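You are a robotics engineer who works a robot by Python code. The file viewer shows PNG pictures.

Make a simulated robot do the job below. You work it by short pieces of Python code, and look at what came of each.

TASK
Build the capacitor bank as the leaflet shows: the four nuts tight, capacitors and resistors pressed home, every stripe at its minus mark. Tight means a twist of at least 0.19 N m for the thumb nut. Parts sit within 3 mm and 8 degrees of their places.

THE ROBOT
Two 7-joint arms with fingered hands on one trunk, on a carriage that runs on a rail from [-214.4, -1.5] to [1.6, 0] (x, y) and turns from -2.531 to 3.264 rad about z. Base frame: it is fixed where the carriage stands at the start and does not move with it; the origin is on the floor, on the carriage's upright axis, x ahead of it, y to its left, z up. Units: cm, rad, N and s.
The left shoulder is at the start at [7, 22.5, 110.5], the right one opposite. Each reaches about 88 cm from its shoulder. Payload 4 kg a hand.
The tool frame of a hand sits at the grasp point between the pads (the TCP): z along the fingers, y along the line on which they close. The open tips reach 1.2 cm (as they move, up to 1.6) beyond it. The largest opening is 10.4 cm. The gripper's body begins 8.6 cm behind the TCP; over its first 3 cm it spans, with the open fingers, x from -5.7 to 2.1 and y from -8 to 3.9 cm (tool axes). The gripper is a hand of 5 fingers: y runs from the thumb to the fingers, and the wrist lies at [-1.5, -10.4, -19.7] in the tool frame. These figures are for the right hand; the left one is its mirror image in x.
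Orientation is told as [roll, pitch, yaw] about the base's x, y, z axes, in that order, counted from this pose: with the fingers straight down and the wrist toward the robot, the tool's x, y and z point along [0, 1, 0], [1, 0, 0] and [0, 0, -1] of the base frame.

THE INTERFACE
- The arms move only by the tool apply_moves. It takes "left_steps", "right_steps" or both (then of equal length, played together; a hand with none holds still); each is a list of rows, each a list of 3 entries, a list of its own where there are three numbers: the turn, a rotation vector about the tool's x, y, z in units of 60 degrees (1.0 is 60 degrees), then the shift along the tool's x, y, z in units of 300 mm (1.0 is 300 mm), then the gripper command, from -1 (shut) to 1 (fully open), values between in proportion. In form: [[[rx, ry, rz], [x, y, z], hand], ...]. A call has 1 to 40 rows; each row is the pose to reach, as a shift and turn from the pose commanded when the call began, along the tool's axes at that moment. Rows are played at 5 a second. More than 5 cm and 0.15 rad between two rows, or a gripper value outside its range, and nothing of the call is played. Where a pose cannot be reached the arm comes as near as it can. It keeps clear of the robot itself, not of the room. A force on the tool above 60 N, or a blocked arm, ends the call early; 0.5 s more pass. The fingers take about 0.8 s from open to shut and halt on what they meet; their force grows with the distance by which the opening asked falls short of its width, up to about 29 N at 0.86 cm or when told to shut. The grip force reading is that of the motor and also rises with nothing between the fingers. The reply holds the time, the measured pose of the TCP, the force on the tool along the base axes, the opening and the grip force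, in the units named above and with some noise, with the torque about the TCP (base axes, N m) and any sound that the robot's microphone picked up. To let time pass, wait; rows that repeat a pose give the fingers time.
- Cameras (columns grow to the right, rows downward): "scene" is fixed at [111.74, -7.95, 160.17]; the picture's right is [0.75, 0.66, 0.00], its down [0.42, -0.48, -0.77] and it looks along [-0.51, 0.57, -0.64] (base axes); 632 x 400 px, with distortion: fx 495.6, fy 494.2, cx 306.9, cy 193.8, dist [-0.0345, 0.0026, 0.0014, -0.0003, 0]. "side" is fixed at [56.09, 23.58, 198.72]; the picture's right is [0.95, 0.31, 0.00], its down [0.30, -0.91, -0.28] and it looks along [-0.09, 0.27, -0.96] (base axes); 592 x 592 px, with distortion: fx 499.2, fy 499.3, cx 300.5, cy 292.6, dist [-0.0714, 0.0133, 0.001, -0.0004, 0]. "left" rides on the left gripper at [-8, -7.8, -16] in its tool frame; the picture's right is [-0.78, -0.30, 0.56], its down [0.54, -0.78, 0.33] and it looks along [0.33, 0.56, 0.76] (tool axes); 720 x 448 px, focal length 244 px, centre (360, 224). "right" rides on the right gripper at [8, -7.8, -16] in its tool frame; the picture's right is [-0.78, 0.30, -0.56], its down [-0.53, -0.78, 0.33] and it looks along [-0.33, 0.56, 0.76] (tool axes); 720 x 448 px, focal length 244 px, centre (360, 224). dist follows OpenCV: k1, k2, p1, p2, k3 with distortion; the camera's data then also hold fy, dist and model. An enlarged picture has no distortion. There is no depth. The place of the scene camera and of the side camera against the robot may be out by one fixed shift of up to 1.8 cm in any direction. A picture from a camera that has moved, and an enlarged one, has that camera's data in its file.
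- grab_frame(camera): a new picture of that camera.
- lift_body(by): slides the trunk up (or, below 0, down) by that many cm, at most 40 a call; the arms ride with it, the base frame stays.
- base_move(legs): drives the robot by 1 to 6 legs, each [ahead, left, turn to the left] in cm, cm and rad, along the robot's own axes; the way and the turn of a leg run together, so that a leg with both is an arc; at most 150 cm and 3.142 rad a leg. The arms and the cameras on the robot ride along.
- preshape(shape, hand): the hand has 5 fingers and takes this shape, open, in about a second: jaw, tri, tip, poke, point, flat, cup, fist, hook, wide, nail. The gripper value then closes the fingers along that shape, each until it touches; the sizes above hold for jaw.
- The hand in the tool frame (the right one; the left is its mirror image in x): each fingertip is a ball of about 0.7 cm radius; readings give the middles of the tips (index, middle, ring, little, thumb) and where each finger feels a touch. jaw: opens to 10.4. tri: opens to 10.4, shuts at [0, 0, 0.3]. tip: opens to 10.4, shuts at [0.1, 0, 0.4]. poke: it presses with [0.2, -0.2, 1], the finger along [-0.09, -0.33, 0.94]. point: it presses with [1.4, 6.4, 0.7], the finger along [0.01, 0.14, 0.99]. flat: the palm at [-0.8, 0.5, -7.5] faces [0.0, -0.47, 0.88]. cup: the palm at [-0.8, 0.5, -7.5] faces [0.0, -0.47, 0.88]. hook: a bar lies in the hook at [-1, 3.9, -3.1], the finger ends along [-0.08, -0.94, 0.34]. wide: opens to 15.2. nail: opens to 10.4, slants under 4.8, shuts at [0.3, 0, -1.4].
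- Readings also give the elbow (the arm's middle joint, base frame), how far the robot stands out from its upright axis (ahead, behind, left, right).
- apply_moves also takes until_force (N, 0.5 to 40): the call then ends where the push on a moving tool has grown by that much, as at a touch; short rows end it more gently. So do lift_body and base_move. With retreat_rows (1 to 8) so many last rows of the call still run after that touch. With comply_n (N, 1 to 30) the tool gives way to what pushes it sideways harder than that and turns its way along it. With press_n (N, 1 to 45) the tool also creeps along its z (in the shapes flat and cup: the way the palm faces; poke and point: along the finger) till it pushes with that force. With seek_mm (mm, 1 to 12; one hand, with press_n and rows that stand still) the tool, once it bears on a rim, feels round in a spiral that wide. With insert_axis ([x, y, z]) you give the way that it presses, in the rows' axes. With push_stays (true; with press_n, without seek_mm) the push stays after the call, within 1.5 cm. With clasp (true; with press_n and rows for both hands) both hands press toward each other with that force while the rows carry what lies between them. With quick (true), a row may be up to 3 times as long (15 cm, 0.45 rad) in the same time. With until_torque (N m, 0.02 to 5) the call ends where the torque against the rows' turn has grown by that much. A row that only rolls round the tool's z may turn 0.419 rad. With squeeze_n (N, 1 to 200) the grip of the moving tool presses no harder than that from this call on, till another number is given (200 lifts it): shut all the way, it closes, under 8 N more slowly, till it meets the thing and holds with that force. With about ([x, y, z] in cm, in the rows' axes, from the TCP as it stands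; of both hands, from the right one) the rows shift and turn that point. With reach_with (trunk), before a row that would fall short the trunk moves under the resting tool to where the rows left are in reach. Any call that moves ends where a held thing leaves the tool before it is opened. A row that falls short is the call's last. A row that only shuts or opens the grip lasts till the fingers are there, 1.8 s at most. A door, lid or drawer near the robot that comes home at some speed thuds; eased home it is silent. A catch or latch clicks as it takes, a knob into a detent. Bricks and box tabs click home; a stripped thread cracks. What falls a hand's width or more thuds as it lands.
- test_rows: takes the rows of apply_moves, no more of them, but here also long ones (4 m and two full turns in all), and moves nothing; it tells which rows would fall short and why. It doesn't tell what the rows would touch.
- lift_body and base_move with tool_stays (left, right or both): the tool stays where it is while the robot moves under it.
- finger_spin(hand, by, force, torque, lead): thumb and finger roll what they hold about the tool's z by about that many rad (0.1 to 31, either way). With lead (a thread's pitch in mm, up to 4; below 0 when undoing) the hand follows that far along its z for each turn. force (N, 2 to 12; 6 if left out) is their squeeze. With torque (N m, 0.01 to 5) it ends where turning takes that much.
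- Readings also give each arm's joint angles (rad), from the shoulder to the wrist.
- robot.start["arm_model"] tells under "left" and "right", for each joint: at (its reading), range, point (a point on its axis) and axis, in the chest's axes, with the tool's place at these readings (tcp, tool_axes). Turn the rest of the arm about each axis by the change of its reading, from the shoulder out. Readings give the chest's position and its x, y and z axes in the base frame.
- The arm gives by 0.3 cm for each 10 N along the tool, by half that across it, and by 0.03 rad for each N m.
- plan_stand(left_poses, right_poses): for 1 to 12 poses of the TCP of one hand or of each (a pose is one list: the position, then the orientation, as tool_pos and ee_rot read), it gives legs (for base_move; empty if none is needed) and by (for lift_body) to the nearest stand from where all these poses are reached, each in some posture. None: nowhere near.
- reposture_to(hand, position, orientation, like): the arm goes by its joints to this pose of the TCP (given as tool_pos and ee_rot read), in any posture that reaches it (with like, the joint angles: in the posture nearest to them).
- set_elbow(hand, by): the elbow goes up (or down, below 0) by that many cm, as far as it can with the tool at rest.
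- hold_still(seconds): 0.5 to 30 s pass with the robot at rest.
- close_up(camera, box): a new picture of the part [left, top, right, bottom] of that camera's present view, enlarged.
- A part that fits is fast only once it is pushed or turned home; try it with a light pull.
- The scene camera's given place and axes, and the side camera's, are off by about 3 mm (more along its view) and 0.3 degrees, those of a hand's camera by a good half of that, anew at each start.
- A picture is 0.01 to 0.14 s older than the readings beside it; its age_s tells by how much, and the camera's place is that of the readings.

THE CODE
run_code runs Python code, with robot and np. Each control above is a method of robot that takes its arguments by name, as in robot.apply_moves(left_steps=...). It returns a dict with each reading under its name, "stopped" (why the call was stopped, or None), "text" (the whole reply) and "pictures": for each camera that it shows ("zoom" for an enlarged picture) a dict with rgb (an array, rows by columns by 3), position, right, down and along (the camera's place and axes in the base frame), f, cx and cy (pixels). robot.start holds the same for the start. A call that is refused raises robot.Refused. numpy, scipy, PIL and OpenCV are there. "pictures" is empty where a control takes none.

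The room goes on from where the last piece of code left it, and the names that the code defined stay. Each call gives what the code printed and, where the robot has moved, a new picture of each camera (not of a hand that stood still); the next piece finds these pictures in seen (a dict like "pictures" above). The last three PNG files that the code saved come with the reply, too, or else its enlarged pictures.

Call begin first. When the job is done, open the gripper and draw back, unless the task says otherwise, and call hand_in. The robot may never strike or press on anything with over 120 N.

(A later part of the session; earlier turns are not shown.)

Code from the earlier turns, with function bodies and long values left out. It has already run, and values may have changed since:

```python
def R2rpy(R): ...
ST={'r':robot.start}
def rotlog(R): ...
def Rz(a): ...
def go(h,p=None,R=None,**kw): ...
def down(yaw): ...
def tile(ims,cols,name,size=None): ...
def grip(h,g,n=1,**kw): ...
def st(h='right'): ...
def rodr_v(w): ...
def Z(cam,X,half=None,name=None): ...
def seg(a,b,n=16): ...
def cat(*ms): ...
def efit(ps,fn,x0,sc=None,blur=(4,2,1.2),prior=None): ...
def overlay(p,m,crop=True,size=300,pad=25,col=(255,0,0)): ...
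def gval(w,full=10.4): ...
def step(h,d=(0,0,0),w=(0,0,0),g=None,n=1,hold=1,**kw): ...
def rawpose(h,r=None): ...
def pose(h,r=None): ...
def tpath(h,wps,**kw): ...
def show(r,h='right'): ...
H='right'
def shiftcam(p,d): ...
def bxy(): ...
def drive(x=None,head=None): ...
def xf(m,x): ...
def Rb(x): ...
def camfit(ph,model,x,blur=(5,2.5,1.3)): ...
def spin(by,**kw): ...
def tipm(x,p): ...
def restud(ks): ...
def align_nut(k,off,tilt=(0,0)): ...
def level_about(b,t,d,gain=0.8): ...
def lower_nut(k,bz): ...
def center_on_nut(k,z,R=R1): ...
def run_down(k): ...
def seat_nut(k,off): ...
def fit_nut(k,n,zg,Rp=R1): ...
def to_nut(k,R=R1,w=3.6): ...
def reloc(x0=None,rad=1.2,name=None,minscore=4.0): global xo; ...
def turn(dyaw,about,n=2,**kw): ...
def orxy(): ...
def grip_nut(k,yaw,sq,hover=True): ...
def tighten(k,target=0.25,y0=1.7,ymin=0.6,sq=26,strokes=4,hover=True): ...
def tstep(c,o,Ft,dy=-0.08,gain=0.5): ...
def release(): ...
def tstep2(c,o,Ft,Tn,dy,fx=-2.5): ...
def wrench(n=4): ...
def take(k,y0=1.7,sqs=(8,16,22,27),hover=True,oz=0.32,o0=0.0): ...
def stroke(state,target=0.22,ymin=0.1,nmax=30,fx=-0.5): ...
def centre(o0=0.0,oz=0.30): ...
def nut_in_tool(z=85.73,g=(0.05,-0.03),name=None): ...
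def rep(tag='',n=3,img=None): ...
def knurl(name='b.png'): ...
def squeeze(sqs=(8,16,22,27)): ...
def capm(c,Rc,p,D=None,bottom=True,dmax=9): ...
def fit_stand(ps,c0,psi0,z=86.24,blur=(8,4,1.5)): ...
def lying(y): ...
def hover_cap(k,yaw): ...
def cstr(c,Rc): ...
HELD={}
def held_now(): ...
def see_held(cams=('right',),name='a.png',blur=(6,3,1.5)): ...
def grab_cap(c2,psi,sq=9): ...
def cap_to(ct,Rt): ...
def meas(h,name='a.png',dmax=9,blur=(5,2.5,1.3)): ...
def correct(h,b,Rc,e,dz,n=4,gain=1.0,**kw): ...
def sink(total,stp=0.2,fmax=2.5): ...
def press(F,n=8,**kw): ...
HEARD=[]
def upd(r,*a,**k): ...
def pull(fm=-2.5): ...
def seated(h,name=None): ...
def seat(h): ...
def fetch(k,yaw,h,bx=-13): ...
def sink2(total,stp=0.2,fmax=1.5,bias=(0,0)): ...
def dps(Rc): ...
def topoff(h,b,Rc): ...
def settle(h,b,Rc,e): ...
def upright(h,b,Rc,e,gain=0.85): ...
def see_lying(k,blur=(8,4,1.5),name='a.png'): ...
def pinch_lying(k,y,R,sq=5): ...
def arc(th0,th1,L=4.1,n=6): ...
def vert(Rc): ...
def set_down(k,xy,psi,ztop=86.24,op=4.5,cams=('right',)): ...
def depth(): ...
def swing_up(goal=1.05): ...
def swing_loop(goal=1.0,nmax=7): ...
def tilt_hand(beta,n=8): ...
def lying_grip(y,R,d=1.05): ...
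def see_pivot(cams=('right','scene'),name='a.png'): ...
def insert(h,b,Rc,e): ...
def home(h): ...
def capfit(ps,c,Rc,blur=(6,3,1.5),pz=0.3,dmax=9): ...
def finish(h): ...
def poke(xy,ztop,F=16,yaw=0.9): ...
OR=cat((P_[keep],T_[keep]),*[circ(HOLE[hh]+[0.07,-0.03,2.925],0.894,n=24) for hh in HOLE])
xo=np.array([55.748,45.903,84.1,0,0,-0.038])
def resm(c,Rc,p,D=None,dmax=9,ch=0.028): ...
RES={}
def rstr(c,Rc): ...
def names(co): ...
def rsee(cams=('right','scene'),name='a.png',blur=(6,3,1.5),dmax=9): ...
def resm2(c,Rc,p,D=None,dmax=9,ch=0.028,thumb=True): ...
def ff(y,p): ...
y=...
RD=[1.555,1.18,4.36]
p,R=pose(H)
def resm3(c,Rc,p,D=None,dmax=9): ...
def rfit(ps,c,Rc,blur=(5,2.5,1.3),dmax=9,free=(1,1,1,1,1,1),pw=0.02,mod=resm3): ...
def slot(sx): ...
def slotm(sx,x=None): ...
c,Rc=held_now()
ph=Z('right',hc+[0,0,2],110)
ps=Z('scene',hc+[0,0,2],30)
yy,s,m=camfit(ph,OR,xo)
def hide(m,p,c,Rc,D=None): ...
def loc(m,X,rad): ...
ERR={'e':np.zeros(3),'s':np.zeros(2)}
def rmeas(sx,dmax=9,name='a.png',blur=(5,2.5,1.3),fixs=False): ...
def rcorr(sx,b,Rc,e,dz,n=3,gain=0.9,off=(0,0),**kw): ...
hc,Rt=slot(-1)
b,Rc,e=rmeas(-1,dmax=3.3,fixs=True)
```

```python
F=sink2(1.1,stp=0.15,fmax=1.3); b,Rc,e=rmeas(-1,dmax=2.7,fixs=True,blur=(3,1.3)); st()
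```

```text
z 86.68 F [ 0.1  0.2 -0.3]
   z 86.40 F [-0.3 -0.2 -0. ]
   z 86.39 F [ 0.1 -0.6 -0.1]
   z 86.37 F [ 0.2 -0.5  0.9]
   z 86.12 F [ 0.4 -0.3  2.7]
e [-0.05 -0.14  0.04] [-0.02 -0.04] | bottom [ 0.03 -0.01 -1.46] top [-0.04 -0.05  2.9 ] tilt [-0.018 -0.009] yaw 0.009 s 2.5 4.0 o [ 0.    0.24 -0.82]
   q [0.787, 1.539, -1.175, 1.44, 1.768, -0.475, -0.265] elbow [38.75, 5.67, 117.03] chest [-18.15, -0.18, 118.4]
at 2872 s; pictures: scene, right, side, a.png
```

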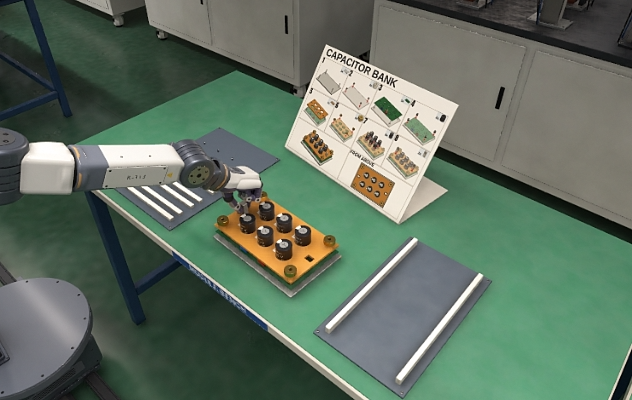

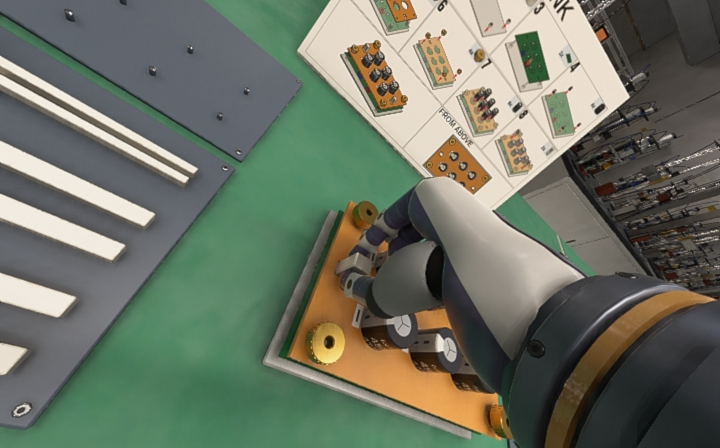

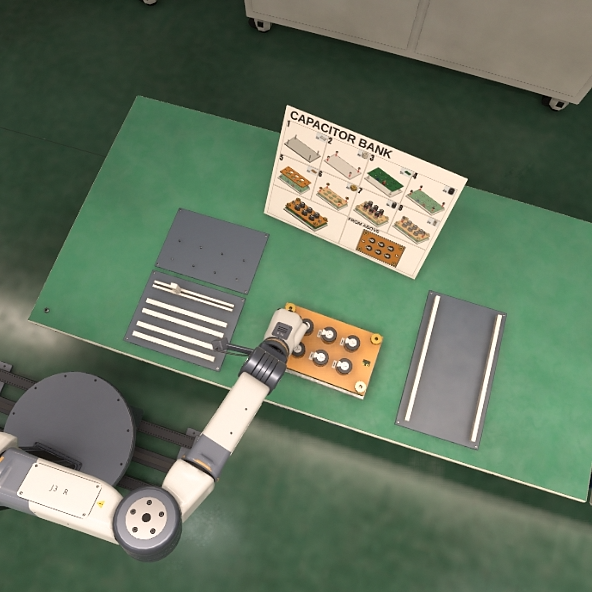

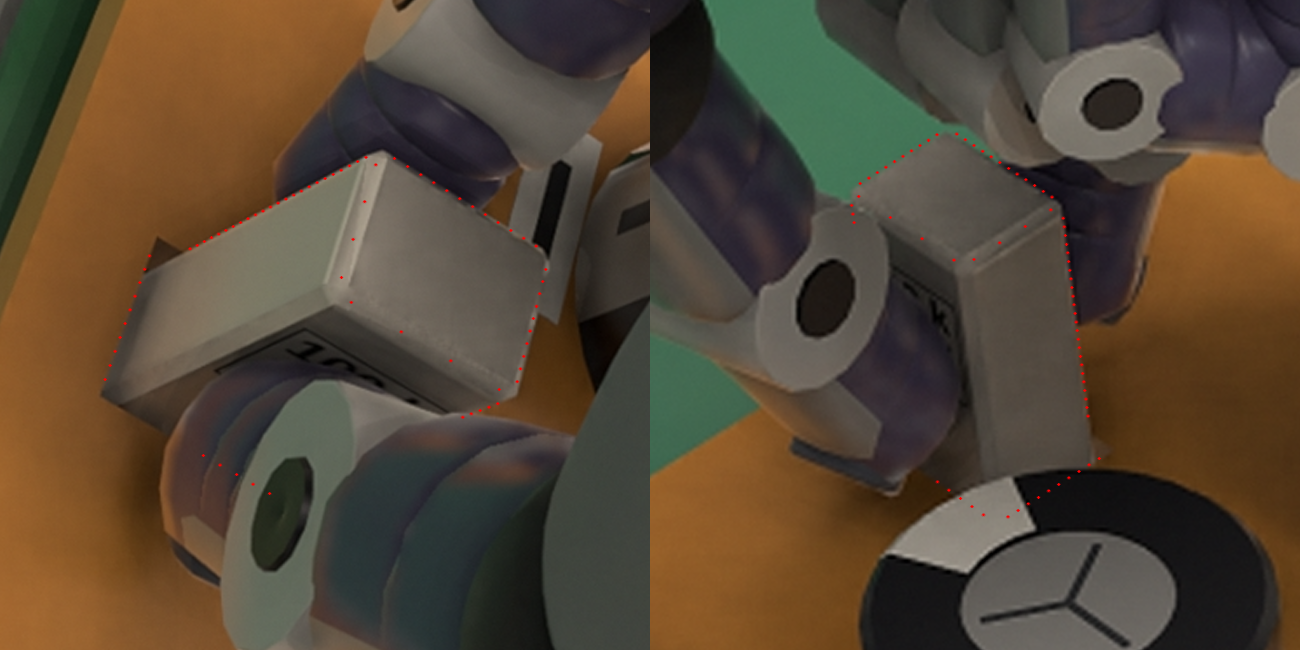

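```python
r=grip(H,-1,n=4,squeeze_n=18); show(r); F,T=wrench(3); print(F.round(1))
nH=len(HEARD); z0=rawpose(H)[0][2]
ax=(pose(H)[1].T@[0,0,-1.]).tolist()
r=press(13,n=18,insert_axis=ax); print(r['text'][:600]); print('dz',rawpose(H)[0][2]-z0,HEARD[nH:])
b,Rc,e=rmeas(-1,dmax=2.2,fixs=True,blur=(5,2.5,1.3))
```

```text
t=2873.3 right p=[45.56 46.19 86.1 ] rpy=[-0.018 -0.074  1.528] F=[0.48, 0.26, 2.54] T=[0.02, 0.0, -0.01] w=0.76 gf=18.3
   right_touch: [[0.26, 0.71, 0.37], -, -, -, [0.05, -0.46, 0.32]]
[-0.  -0.   2.3]
   >> 2878.6 heard: snap
t=2878.6 right p=[45.61 46.04 85.35] rpy=[-0.021 -0.079  1.52 ] F=[0.26, -0.93, 10.56] T=[0.36, -0.04, -0.11] w=0.76 gf=17.6
   heard: snap
time: 2878.6
left_tool_pos: [-56.11, 35.99, 120.48]
left_ee_rot: [0.003, 0.0, 1.508]
left_contact_force: [0.1, 0.6, -1.1]
left_mean force: [-0.18, 0.01, 0.02]
left_torque: [0.0, 0.04, 0.0]
left_gripper_width: 10.37
left_finger_force: 0.1
left_shape: jaw
left_fingertips: [[-0.57, 5.8, 0.26], [1.13, 5.9, 0.43], [2.69, 6.01, -0.06], [4.35, 5.77, -1.88], [0.0, -5.85, 0.12]]
left_joint angles: [1.216, 1.85, -0.45, 2.217, 1.834, -1.546, 0.51]
left_elbow: [-73.71, 3.24, 123.04]
right_tool_pos: [45.61, 46.04, 85.35]
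right_ee_rot: [-0.021, -0.079, 1.52]
right_contact_force: [1.6, -4.5, 20.0]
right_mean
dz -0.75 [(2878.6, 'heard: snap')]
e [-0.07  0.09  0.18] [-0.02 -0.04] | bottom [ 0.05 -0.01 -2.03] top [0.06 0.21 2.33] tilt [0.004 0.05 ] yaw -0.001 s 2.9 3.5 o [-0.06  0.44 -0.85]
at 2879 s; pictures: scene, right, side, a.png
```

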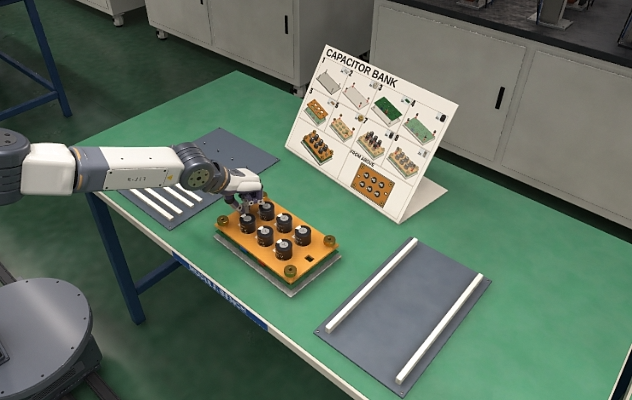

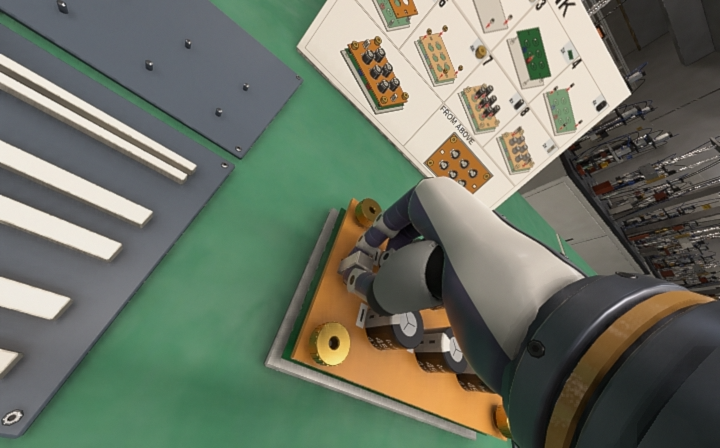

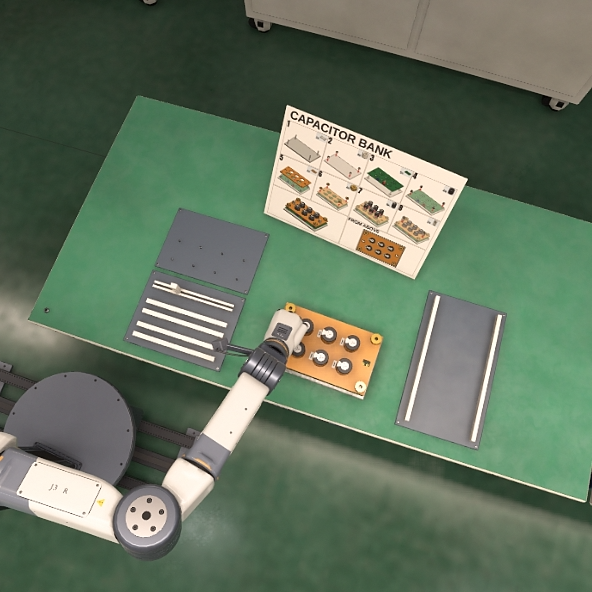

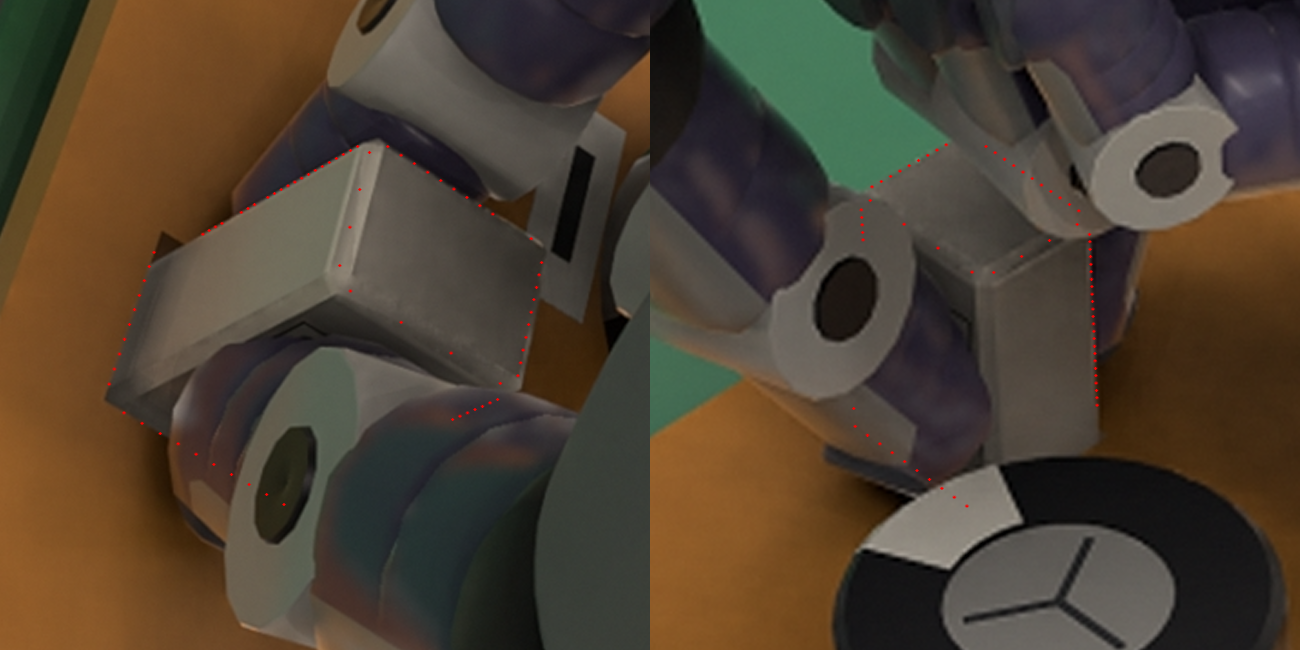

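```python
print(wrench(2)[0].round(1))
F=pull(-1.5); b,Rc,e=rmeas(-1,dmax=2.2,fixs=True,name='b.png'); step(H,[0,0,-0.25],hold=2); print(wrench(2)[0].round(1))
r=grip(H,gval(2.8),n=5); show(r); step(H,[0,0,1.5],n=4); step(H,[0,0,6],n=6)
RR=down(np.pi/2+0.016)
tpath(H,[([36,49,95],RR)],quiet=True); drive(-28,1.5); reloc(rad=0.3,minscore=3)
def rseated(sx,name='a.png'):
    hc,Rt=slot(sx); c=hc+[0.05,-0.03,2.33]; ps=[Z('side',c-[0,0,1],18),Z('scene',c-[0,0,1],20)]
    c,Rc,s,ims=rfit(ps,c,Rt,blur=(6,3,1.3),dmax=2.2,mod=lambda c,Rc,p,dmax:resm(c,Rc,p,dmax=dmax))
    print('seated top',(c-hc).round(2),'z %.2f'%c[2],'tilt',Rc[:2,2].round(3),'yaw %.3f'%(np.arctan2(Rc[1,0],Rc[0,0])-xo[5]),round(s,1)); tile(ims,2,name)
rseated(-1)
```

```text
[-0.7 -0.8 14.3]
pull 10 [-0.8  0.1 -2.7]
e [-0.11  0.02 -0.05] [-0.02 -0.04] | bottom [ 0.01 -0.09 -1.96] top [0.11 0.05 2.39] tilt [0.024 0.032] yaw 0.022 s 3.2 3.5 o [-0.13  0.3  -0.84]
[-0.   0.1  0.8]
t=2893.9 right p=[45.58 46.02 85.66] rpy=[-0.019 -0.065  1.524] F=[0.03, -0.42, 2.95] T=[-0.16, 0.05, 0.01] w=2.78 gf=0.0
base [-28.15  -0.27   1.5 ] None
holder [55.742 45.908 -0.038] 5.53
seated top [0.07 0.   2.23] z 86.33 tilt [ 0.055 -0.148] yaw 0.001 3.7
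at 2900 s; pictures: scene, right, left, side, b.png, a.png
```

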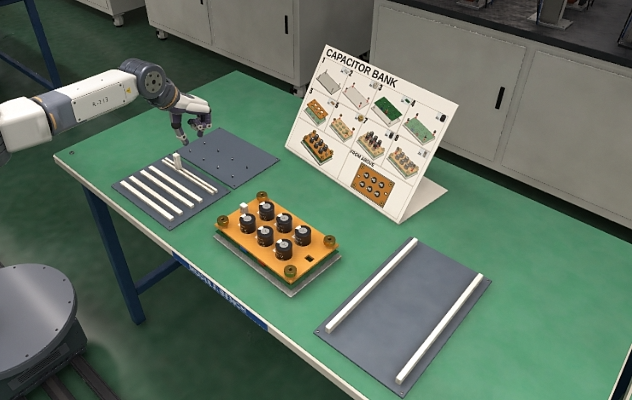

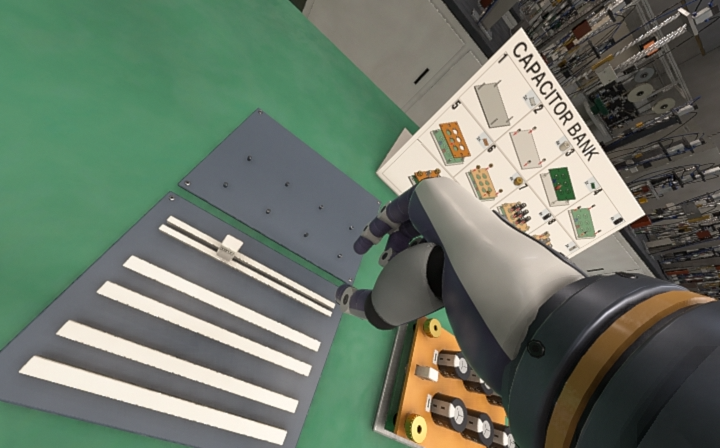

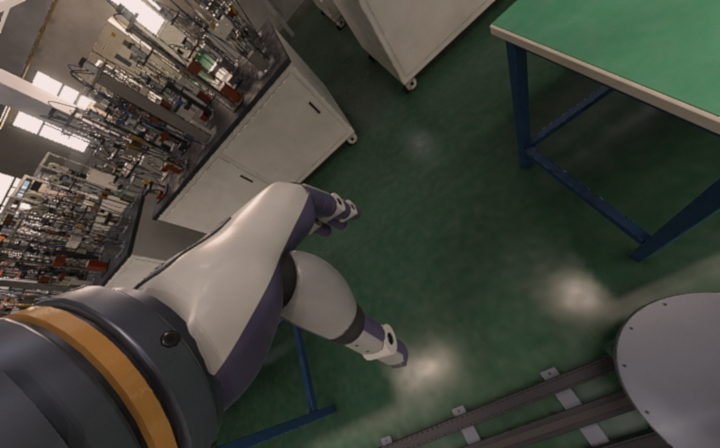

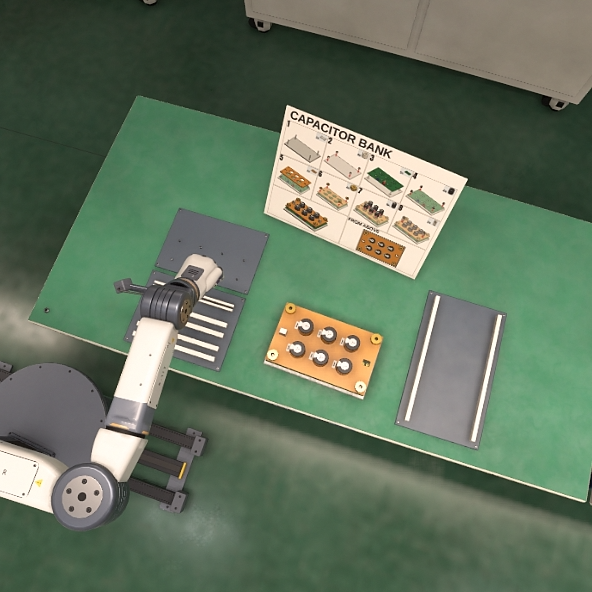

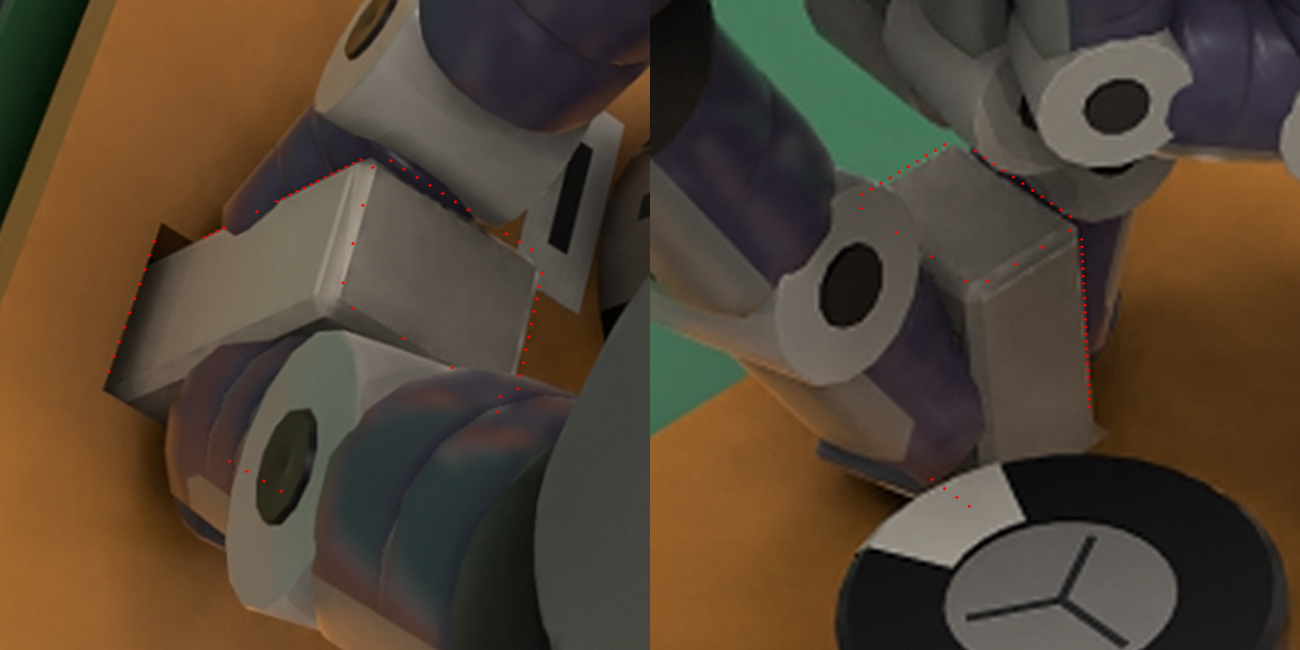

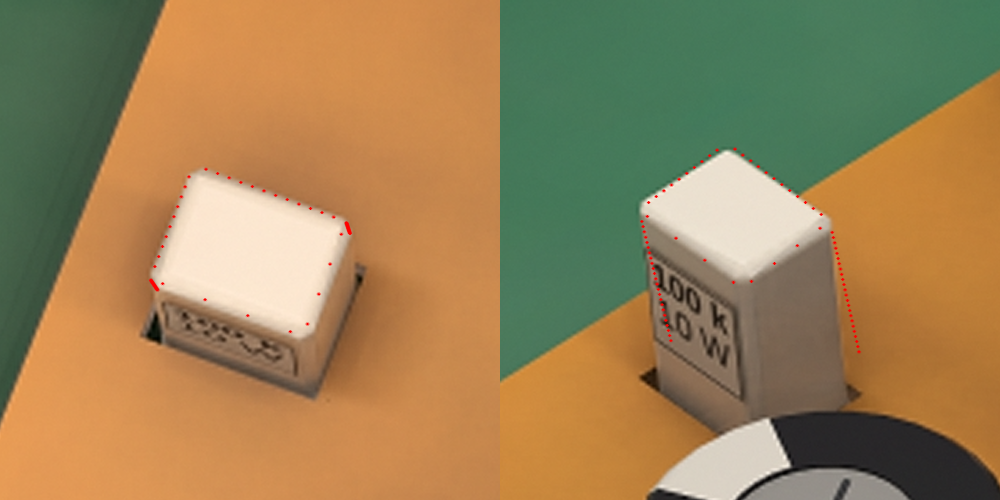

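```python
def rseated(sx,name='a.png'):
    hc,Rt=slot(sx); c=hc+[0.05,-0.03,2.33]; ps=[Z('side',c-[0,0,1],18),Z('scene',c-[0,0,1],20)]
    md=lambda c,Rc,p,dmax:resm(c,Rc,p,dmax=dmax)
    c,Rc,s,ims=rfit(ps,c,Rt,blur=(4,2,1.3),dmax=2.2,mod=md,free=(1,1,1,0,0,0))
    c,Rc,s,ims=rfit(ps,c,Rc,blur=(2.5,1.3),dmax=2.2,mod=md,pw=0.1)
    print('seated top',(c-hc).round(2),'z %.2f'%c[2],'tilt',Rc[:2,2].round(3),'yaw %.3f'%(np.arctan2(Rc[1,0],Rc[0,0])-xo[5]),round(s,1)); tile(ims,2,name)
rseated(-1,'b.png')
k=0; c0=RES[k][:3].copy(); Rk=Rz(RES[k][3]); RG=rodr_v(np.array([0.03,0,0]))@down(np.pi/2+0.015)
print(RG.round(3), R2rpy(RG))
r=tpath(H,[([c0[0],c0[1],95],RG),([c0[0],c0[1],88.0],RG)],step=1.5,astep=0.08,g=gval(3.0))
wrench(1); ph=Z('right',c0-[0,0,1.5],50)
c1,Rk1,s,ims=rfit([ph],c0,Rk,free=(1,1,1,0,0,0),pw=0.05); print(rstr(c1,Rk1),s); tile(ims,1,'a.png')
```

```text
seated top [0.08 0.   2.3 ] z 86.40 tilt [-0.014  0.023] yaw -0.007 4.2
[[-1.    -0.015  0.   ]
 [-0.015  0.999  0.03 ]
 [-0.     0.03  -1.   ]] [-0.    -0.03   1.586]
t=2903.0 right p=[17.34 48.67 87.82] rpy=[ 0.001 -0.035  1.585] F=[1.0, -0.2, -0.3] T=[-0.01, 0.01, 0.02] w=2.81 gf=0.1
top [17.25 48.62 85.72] tilt [0. 0.] yaw 0.015 3.681893965740583
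at 2904 s; pictures: scene, right, side, b.png, a.png
```

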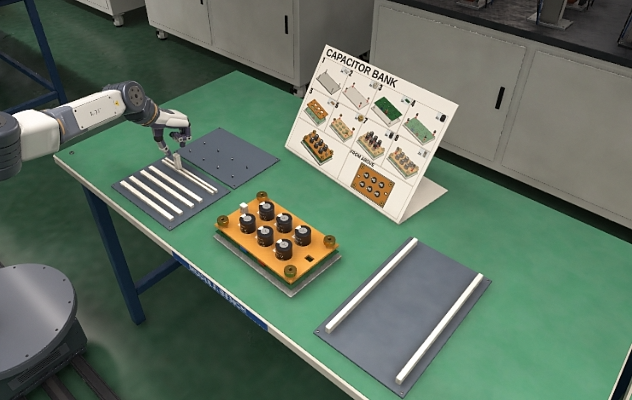

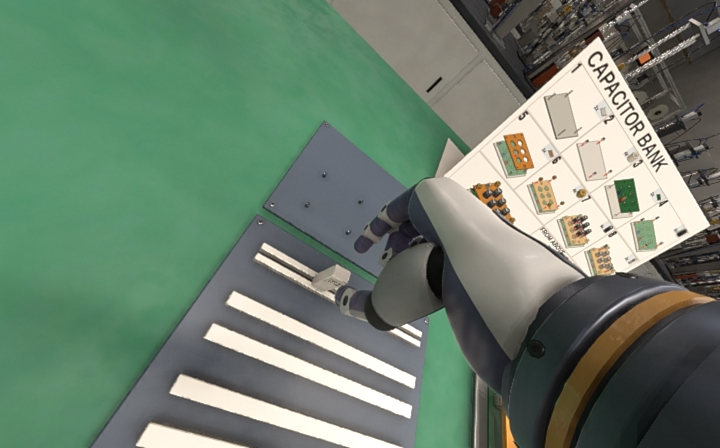

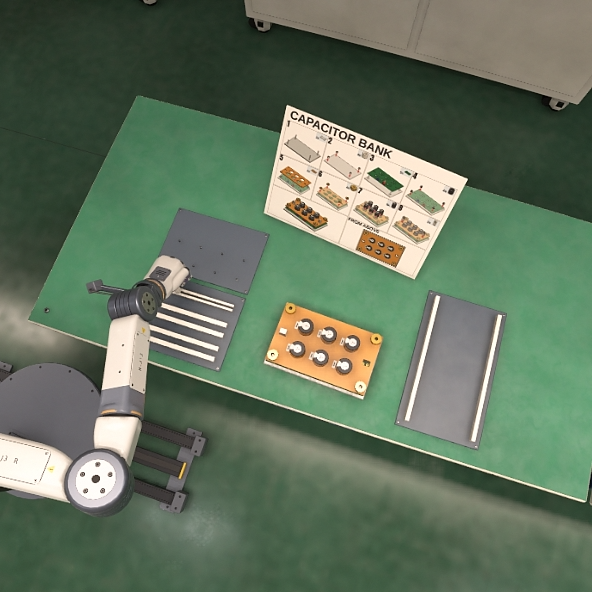

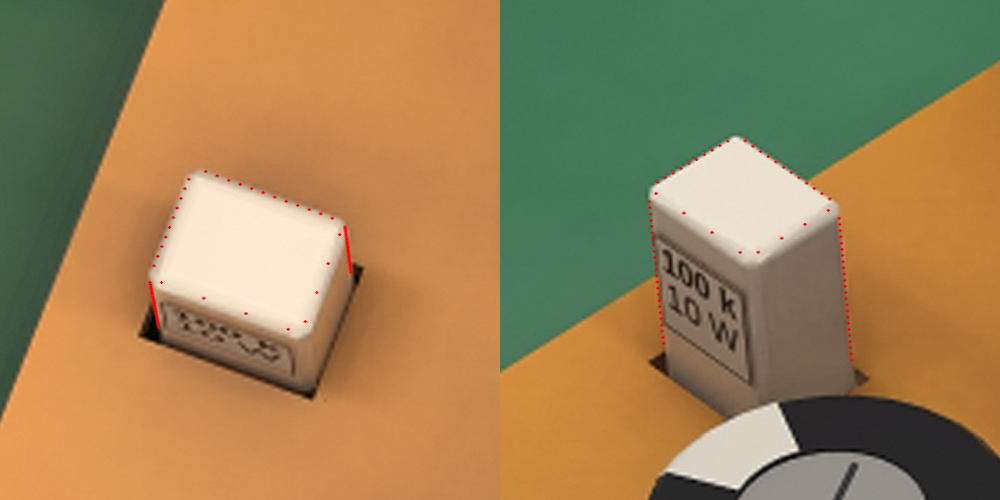

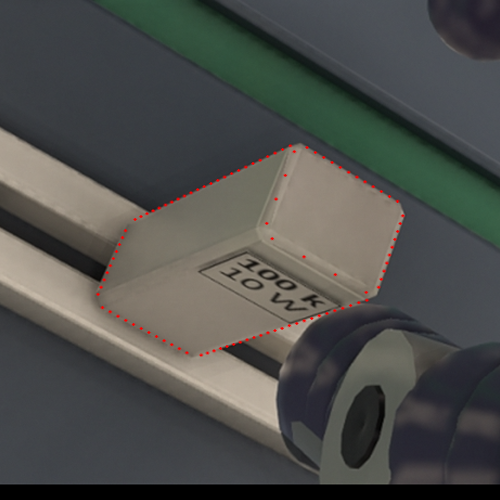

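```python
RG=rodr_v(np.array([0.06,0,0]))@down(np.pi/2+0.015); TO=np.array([0.01,0.17,-0.72])
r=go(H,c1-RG@TO,RG,step=0.4,until_force=2,quiet=True); assert not r['stopped']
for i in range(3):
    wrench(1); ph=Z('right',c0-[0,0,1.5],50); c1,Rk1,s,ims=rfit([ph],c1,Rk,free=(1,1,1,0,0,0),pw=0.05,blur=(4,1.5)); p,R=pose(H); d=R.T@(c1-p)-TO; print('off',d.round(2),round(s,1))
    if np.abs(d).max()<0.1: break
    step(H,R@d*0.8,hold=2)
r=grip(H,gval(1.9),n=4); r=grip(H,-1,n=5,squeeze_n=8); show(r)
p,R=pose(H); HELD['o']=R.T@(c1-p); HELD['R']=R.T@Rk
c,Rc,ps=rsee(name='a.png')
```

```text
off [-0.03 -0.12 -0.02] 3.3
off [-0.06  0.06 -0.1 ] 2.9
t=2910.4 right p=[17.24 48.52 84.98] rpy=[-0.003 -0.057  1.589] F=[-0.01, -0.16, 0.14] T=[0.02, 0.01, -0.01] w=0.86 gf=8.0
   right_touch: [[0.13, 0.48, 0.4], -, -, -, [0.03, -0.73, 0.3]]
held top [17.35 48.43 85.74] tilt [ 0.016 -0.037] yaw 0.045 in tool [-0.08 -0.07 -0.77] 3.72
at 2910 s; pictures: scene, right, side, a.png
```

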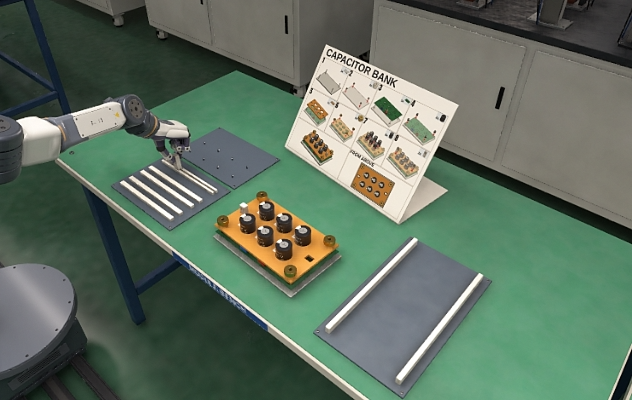

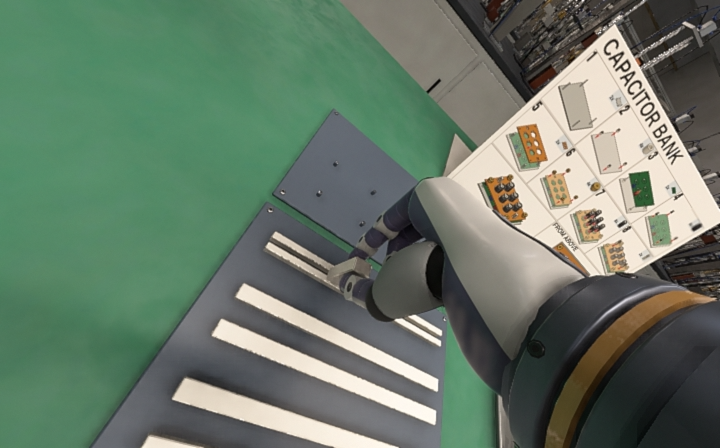

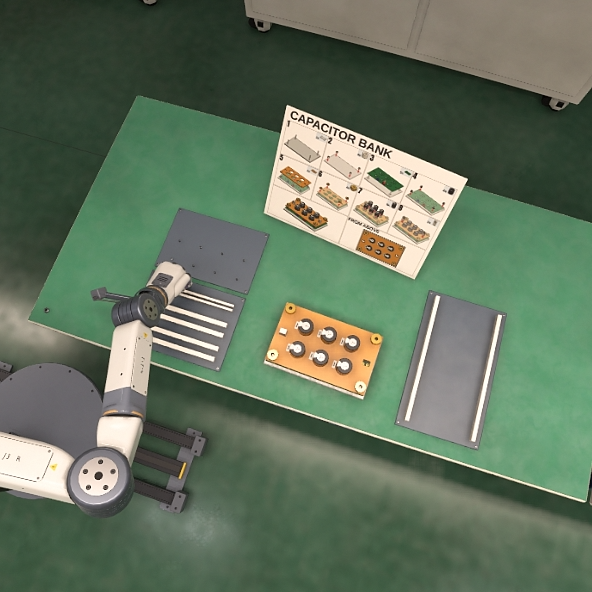

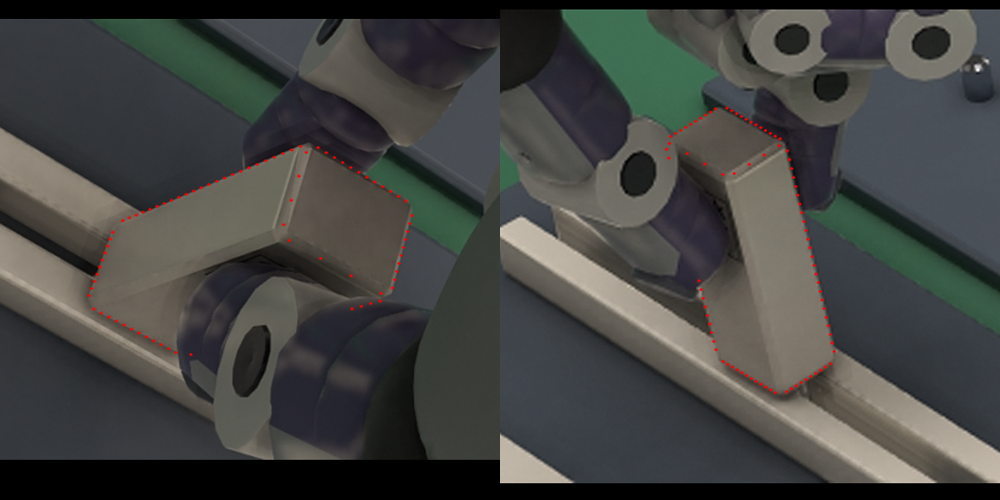

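```python
step(H,[0,0,1.5],n=5); step(H,[0,0,8.5],n=8); F,T=wrench(2); print(F.round(2))
c,Rc,ps=rsee(name='b.png'); assert c[2]>94.5 and ST['r']['right_gripper_width']>0.6
hc,Rt=slot(1); print(hc)
r=tpath(H,[cap_to(np.r_[27,47.5,96],Rt)],step=1.2,astep=0.06,quiet=True)
drive(-3,1.5)
r=tpath(H,[cap_to(np.r_[hc[:2],96],Rt),cap_to(np.r_[hc[:2],84.1+4.36+1.9],Rt)],step=1.2,astep=0.06); st()
ERR['e']=np.zeros(3); ERR['s']=np.zeros(2)
b,Rc,e=rmeas(1,blur=(7,4,2,1.3))
```

```text
[ 0.06  0.08 -0.08]
held top [17.37 48.38 95.76] tilt [ 0.01  -0.053] yaw 0.075 in tool [-0.09 -0.03 -0.87] 3.02
[65.937 45.537 84.1  ]
base [-2.99 -0.09  1.5 ] None
t=2923.7 right p=[66.11 45.7  89.47] rpy=[-0.009 -0.003  1.481] F=[-0.5, -0.6, -1.0] T=[0.0, 0.0, -0.01] w=0.8 gf=8.2
   right_touch: [[0.22, 0.57, 0.43], -, -, -, [0.07, -0.56, 0.28]]
   q [0.721, 1.503, -0.944, 1.25, 1.815, -0.721, -0.377] elbow [53.92, 6.32, 116.47] chest [-2.86, -0.05, 118.42]
e [-0.05  0.08 -0.14] [ 0.   -0.05] | bottom [0.04 0.09 1.69] top [0.1  0.28 6.05] tilt [0.015 0.044] yaw 0.014 s 4.4 4.1 o [ 0.02  0.04 -0.81]
at 2924 s; pictures: scene, right, left, side, b.png, a.png
```

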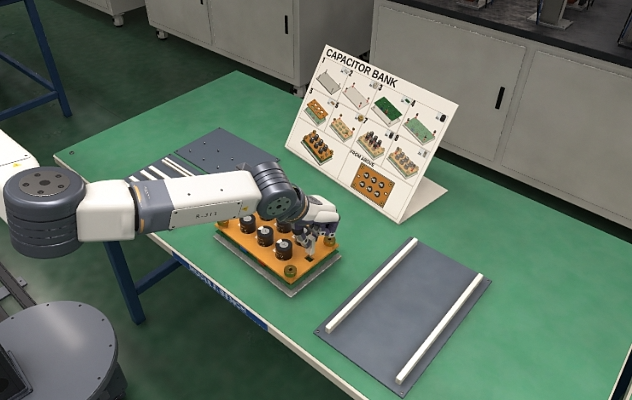

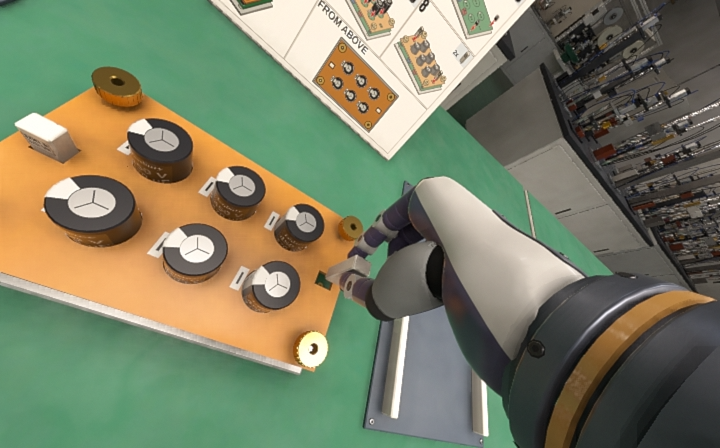

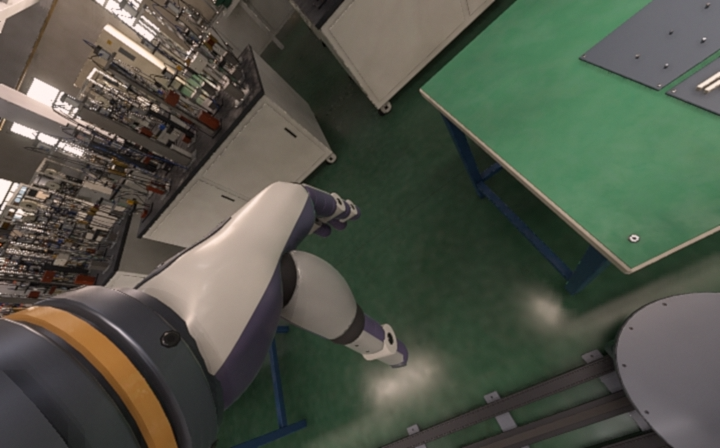

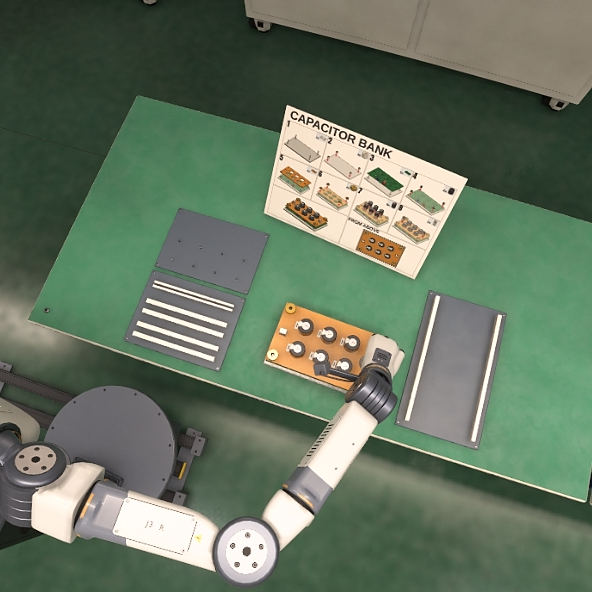

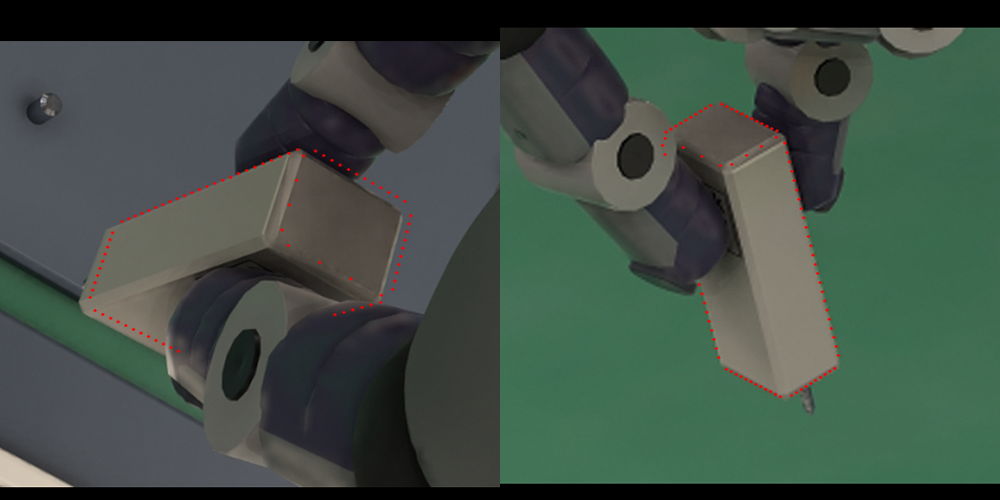

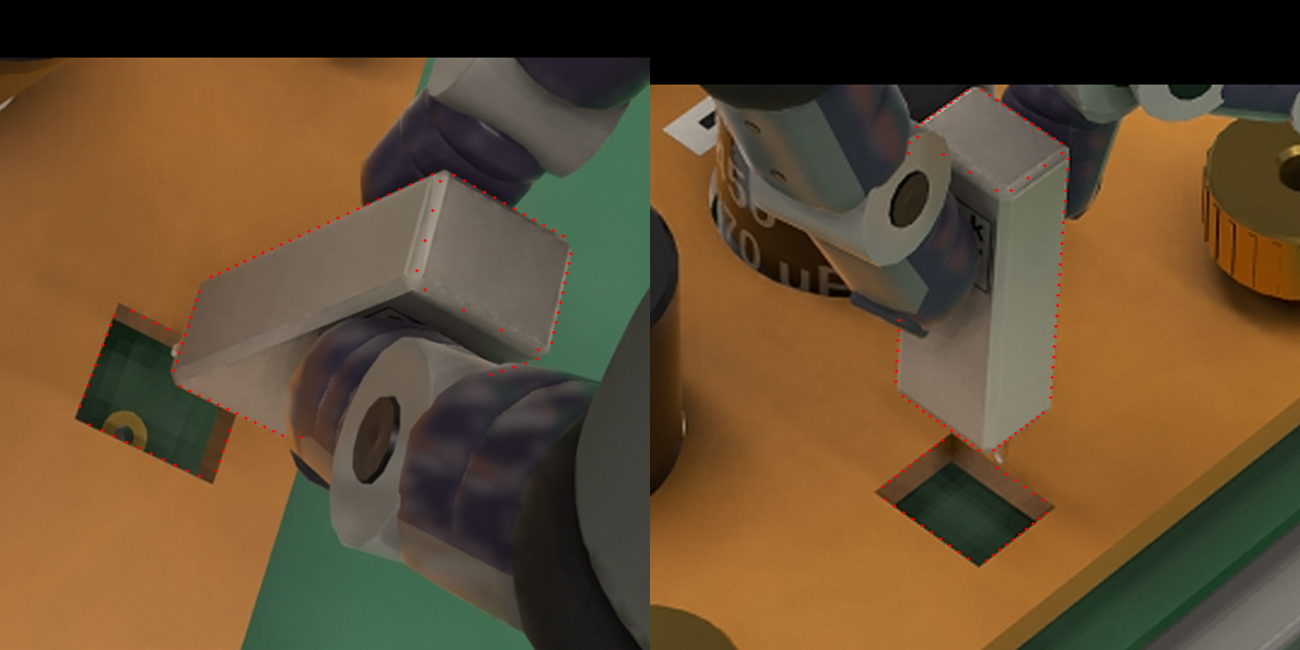

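```python
rcorr(1,b,Rc,e,0.95); b,Rc,e=rmeas(1,name=None)
rcorr(1,b,Rc,e,0.35,gain=0.7); b,Rc,e=rmeas(1,name='b.png',fixs=True)
for i in range(3):
    if np.abs(b[:2]-hc[:2]).max()<0.06 and np.abs(Rc[:2,2]).max()<0.02: break
    rcorr(1,b,Rc,e,0.25,gain=0.7,n=2); b,Rc,e=rmeas(1,name='b.png',fixs=True)
assert np.abs(b[:2]-hc[:2]).max()<0.1
F=sink2(b[2]-84.1+0.9,stp=0.2,fmax=1.2); b,Rc,e=rmeas(1,dmax=3.3,fixs=True)
```

```text
e [ 0.01  0.03 -0.15] [ 0.   -0.06] | bottom [ 0.04 -0.    0.97] top [ 0.02 -0.01  5.33] tilt [-0.006 -0.002] yaw -0.071 s 4.4 4.0 o [-0.03  0.02 -0.82]
e [-0.06  0.06  0.09] [ 0.   -0.06] | bottom [0.03 0.03 0.36] top [-0.01  0.03  4.72] tilt [-0.009  0.001] yaw -0.019 s 4.4 4.4 o [-0.04  0.06 -0.73]
   z 88.01 F [-0.1 -0.4  0. ]
   z 87.62 F [ 0.2  0.  -0. ]
   z 87.62 F [-0.2  0.2  0.1]
   z 87.24 F [-0.1  0.4 -0.2]
   z 86.98 F [-0.1  0.2 -0.2]
   z 86.96 F [ 0.5  0.1 -0.2]
e [-0.   -0.02 -0.14] [ 0.   -0.06] | bottom [ 0.11 -0.07 -0.85] top [ 0.05 -0.09  3.51] tilt [-0.014 -0.005] yaw -0.002 s 3.6 4.0 o [-0.06  0.02 -0.8 ]
at 2935 s; pictures: scene, right, side, b.png, a.png
```

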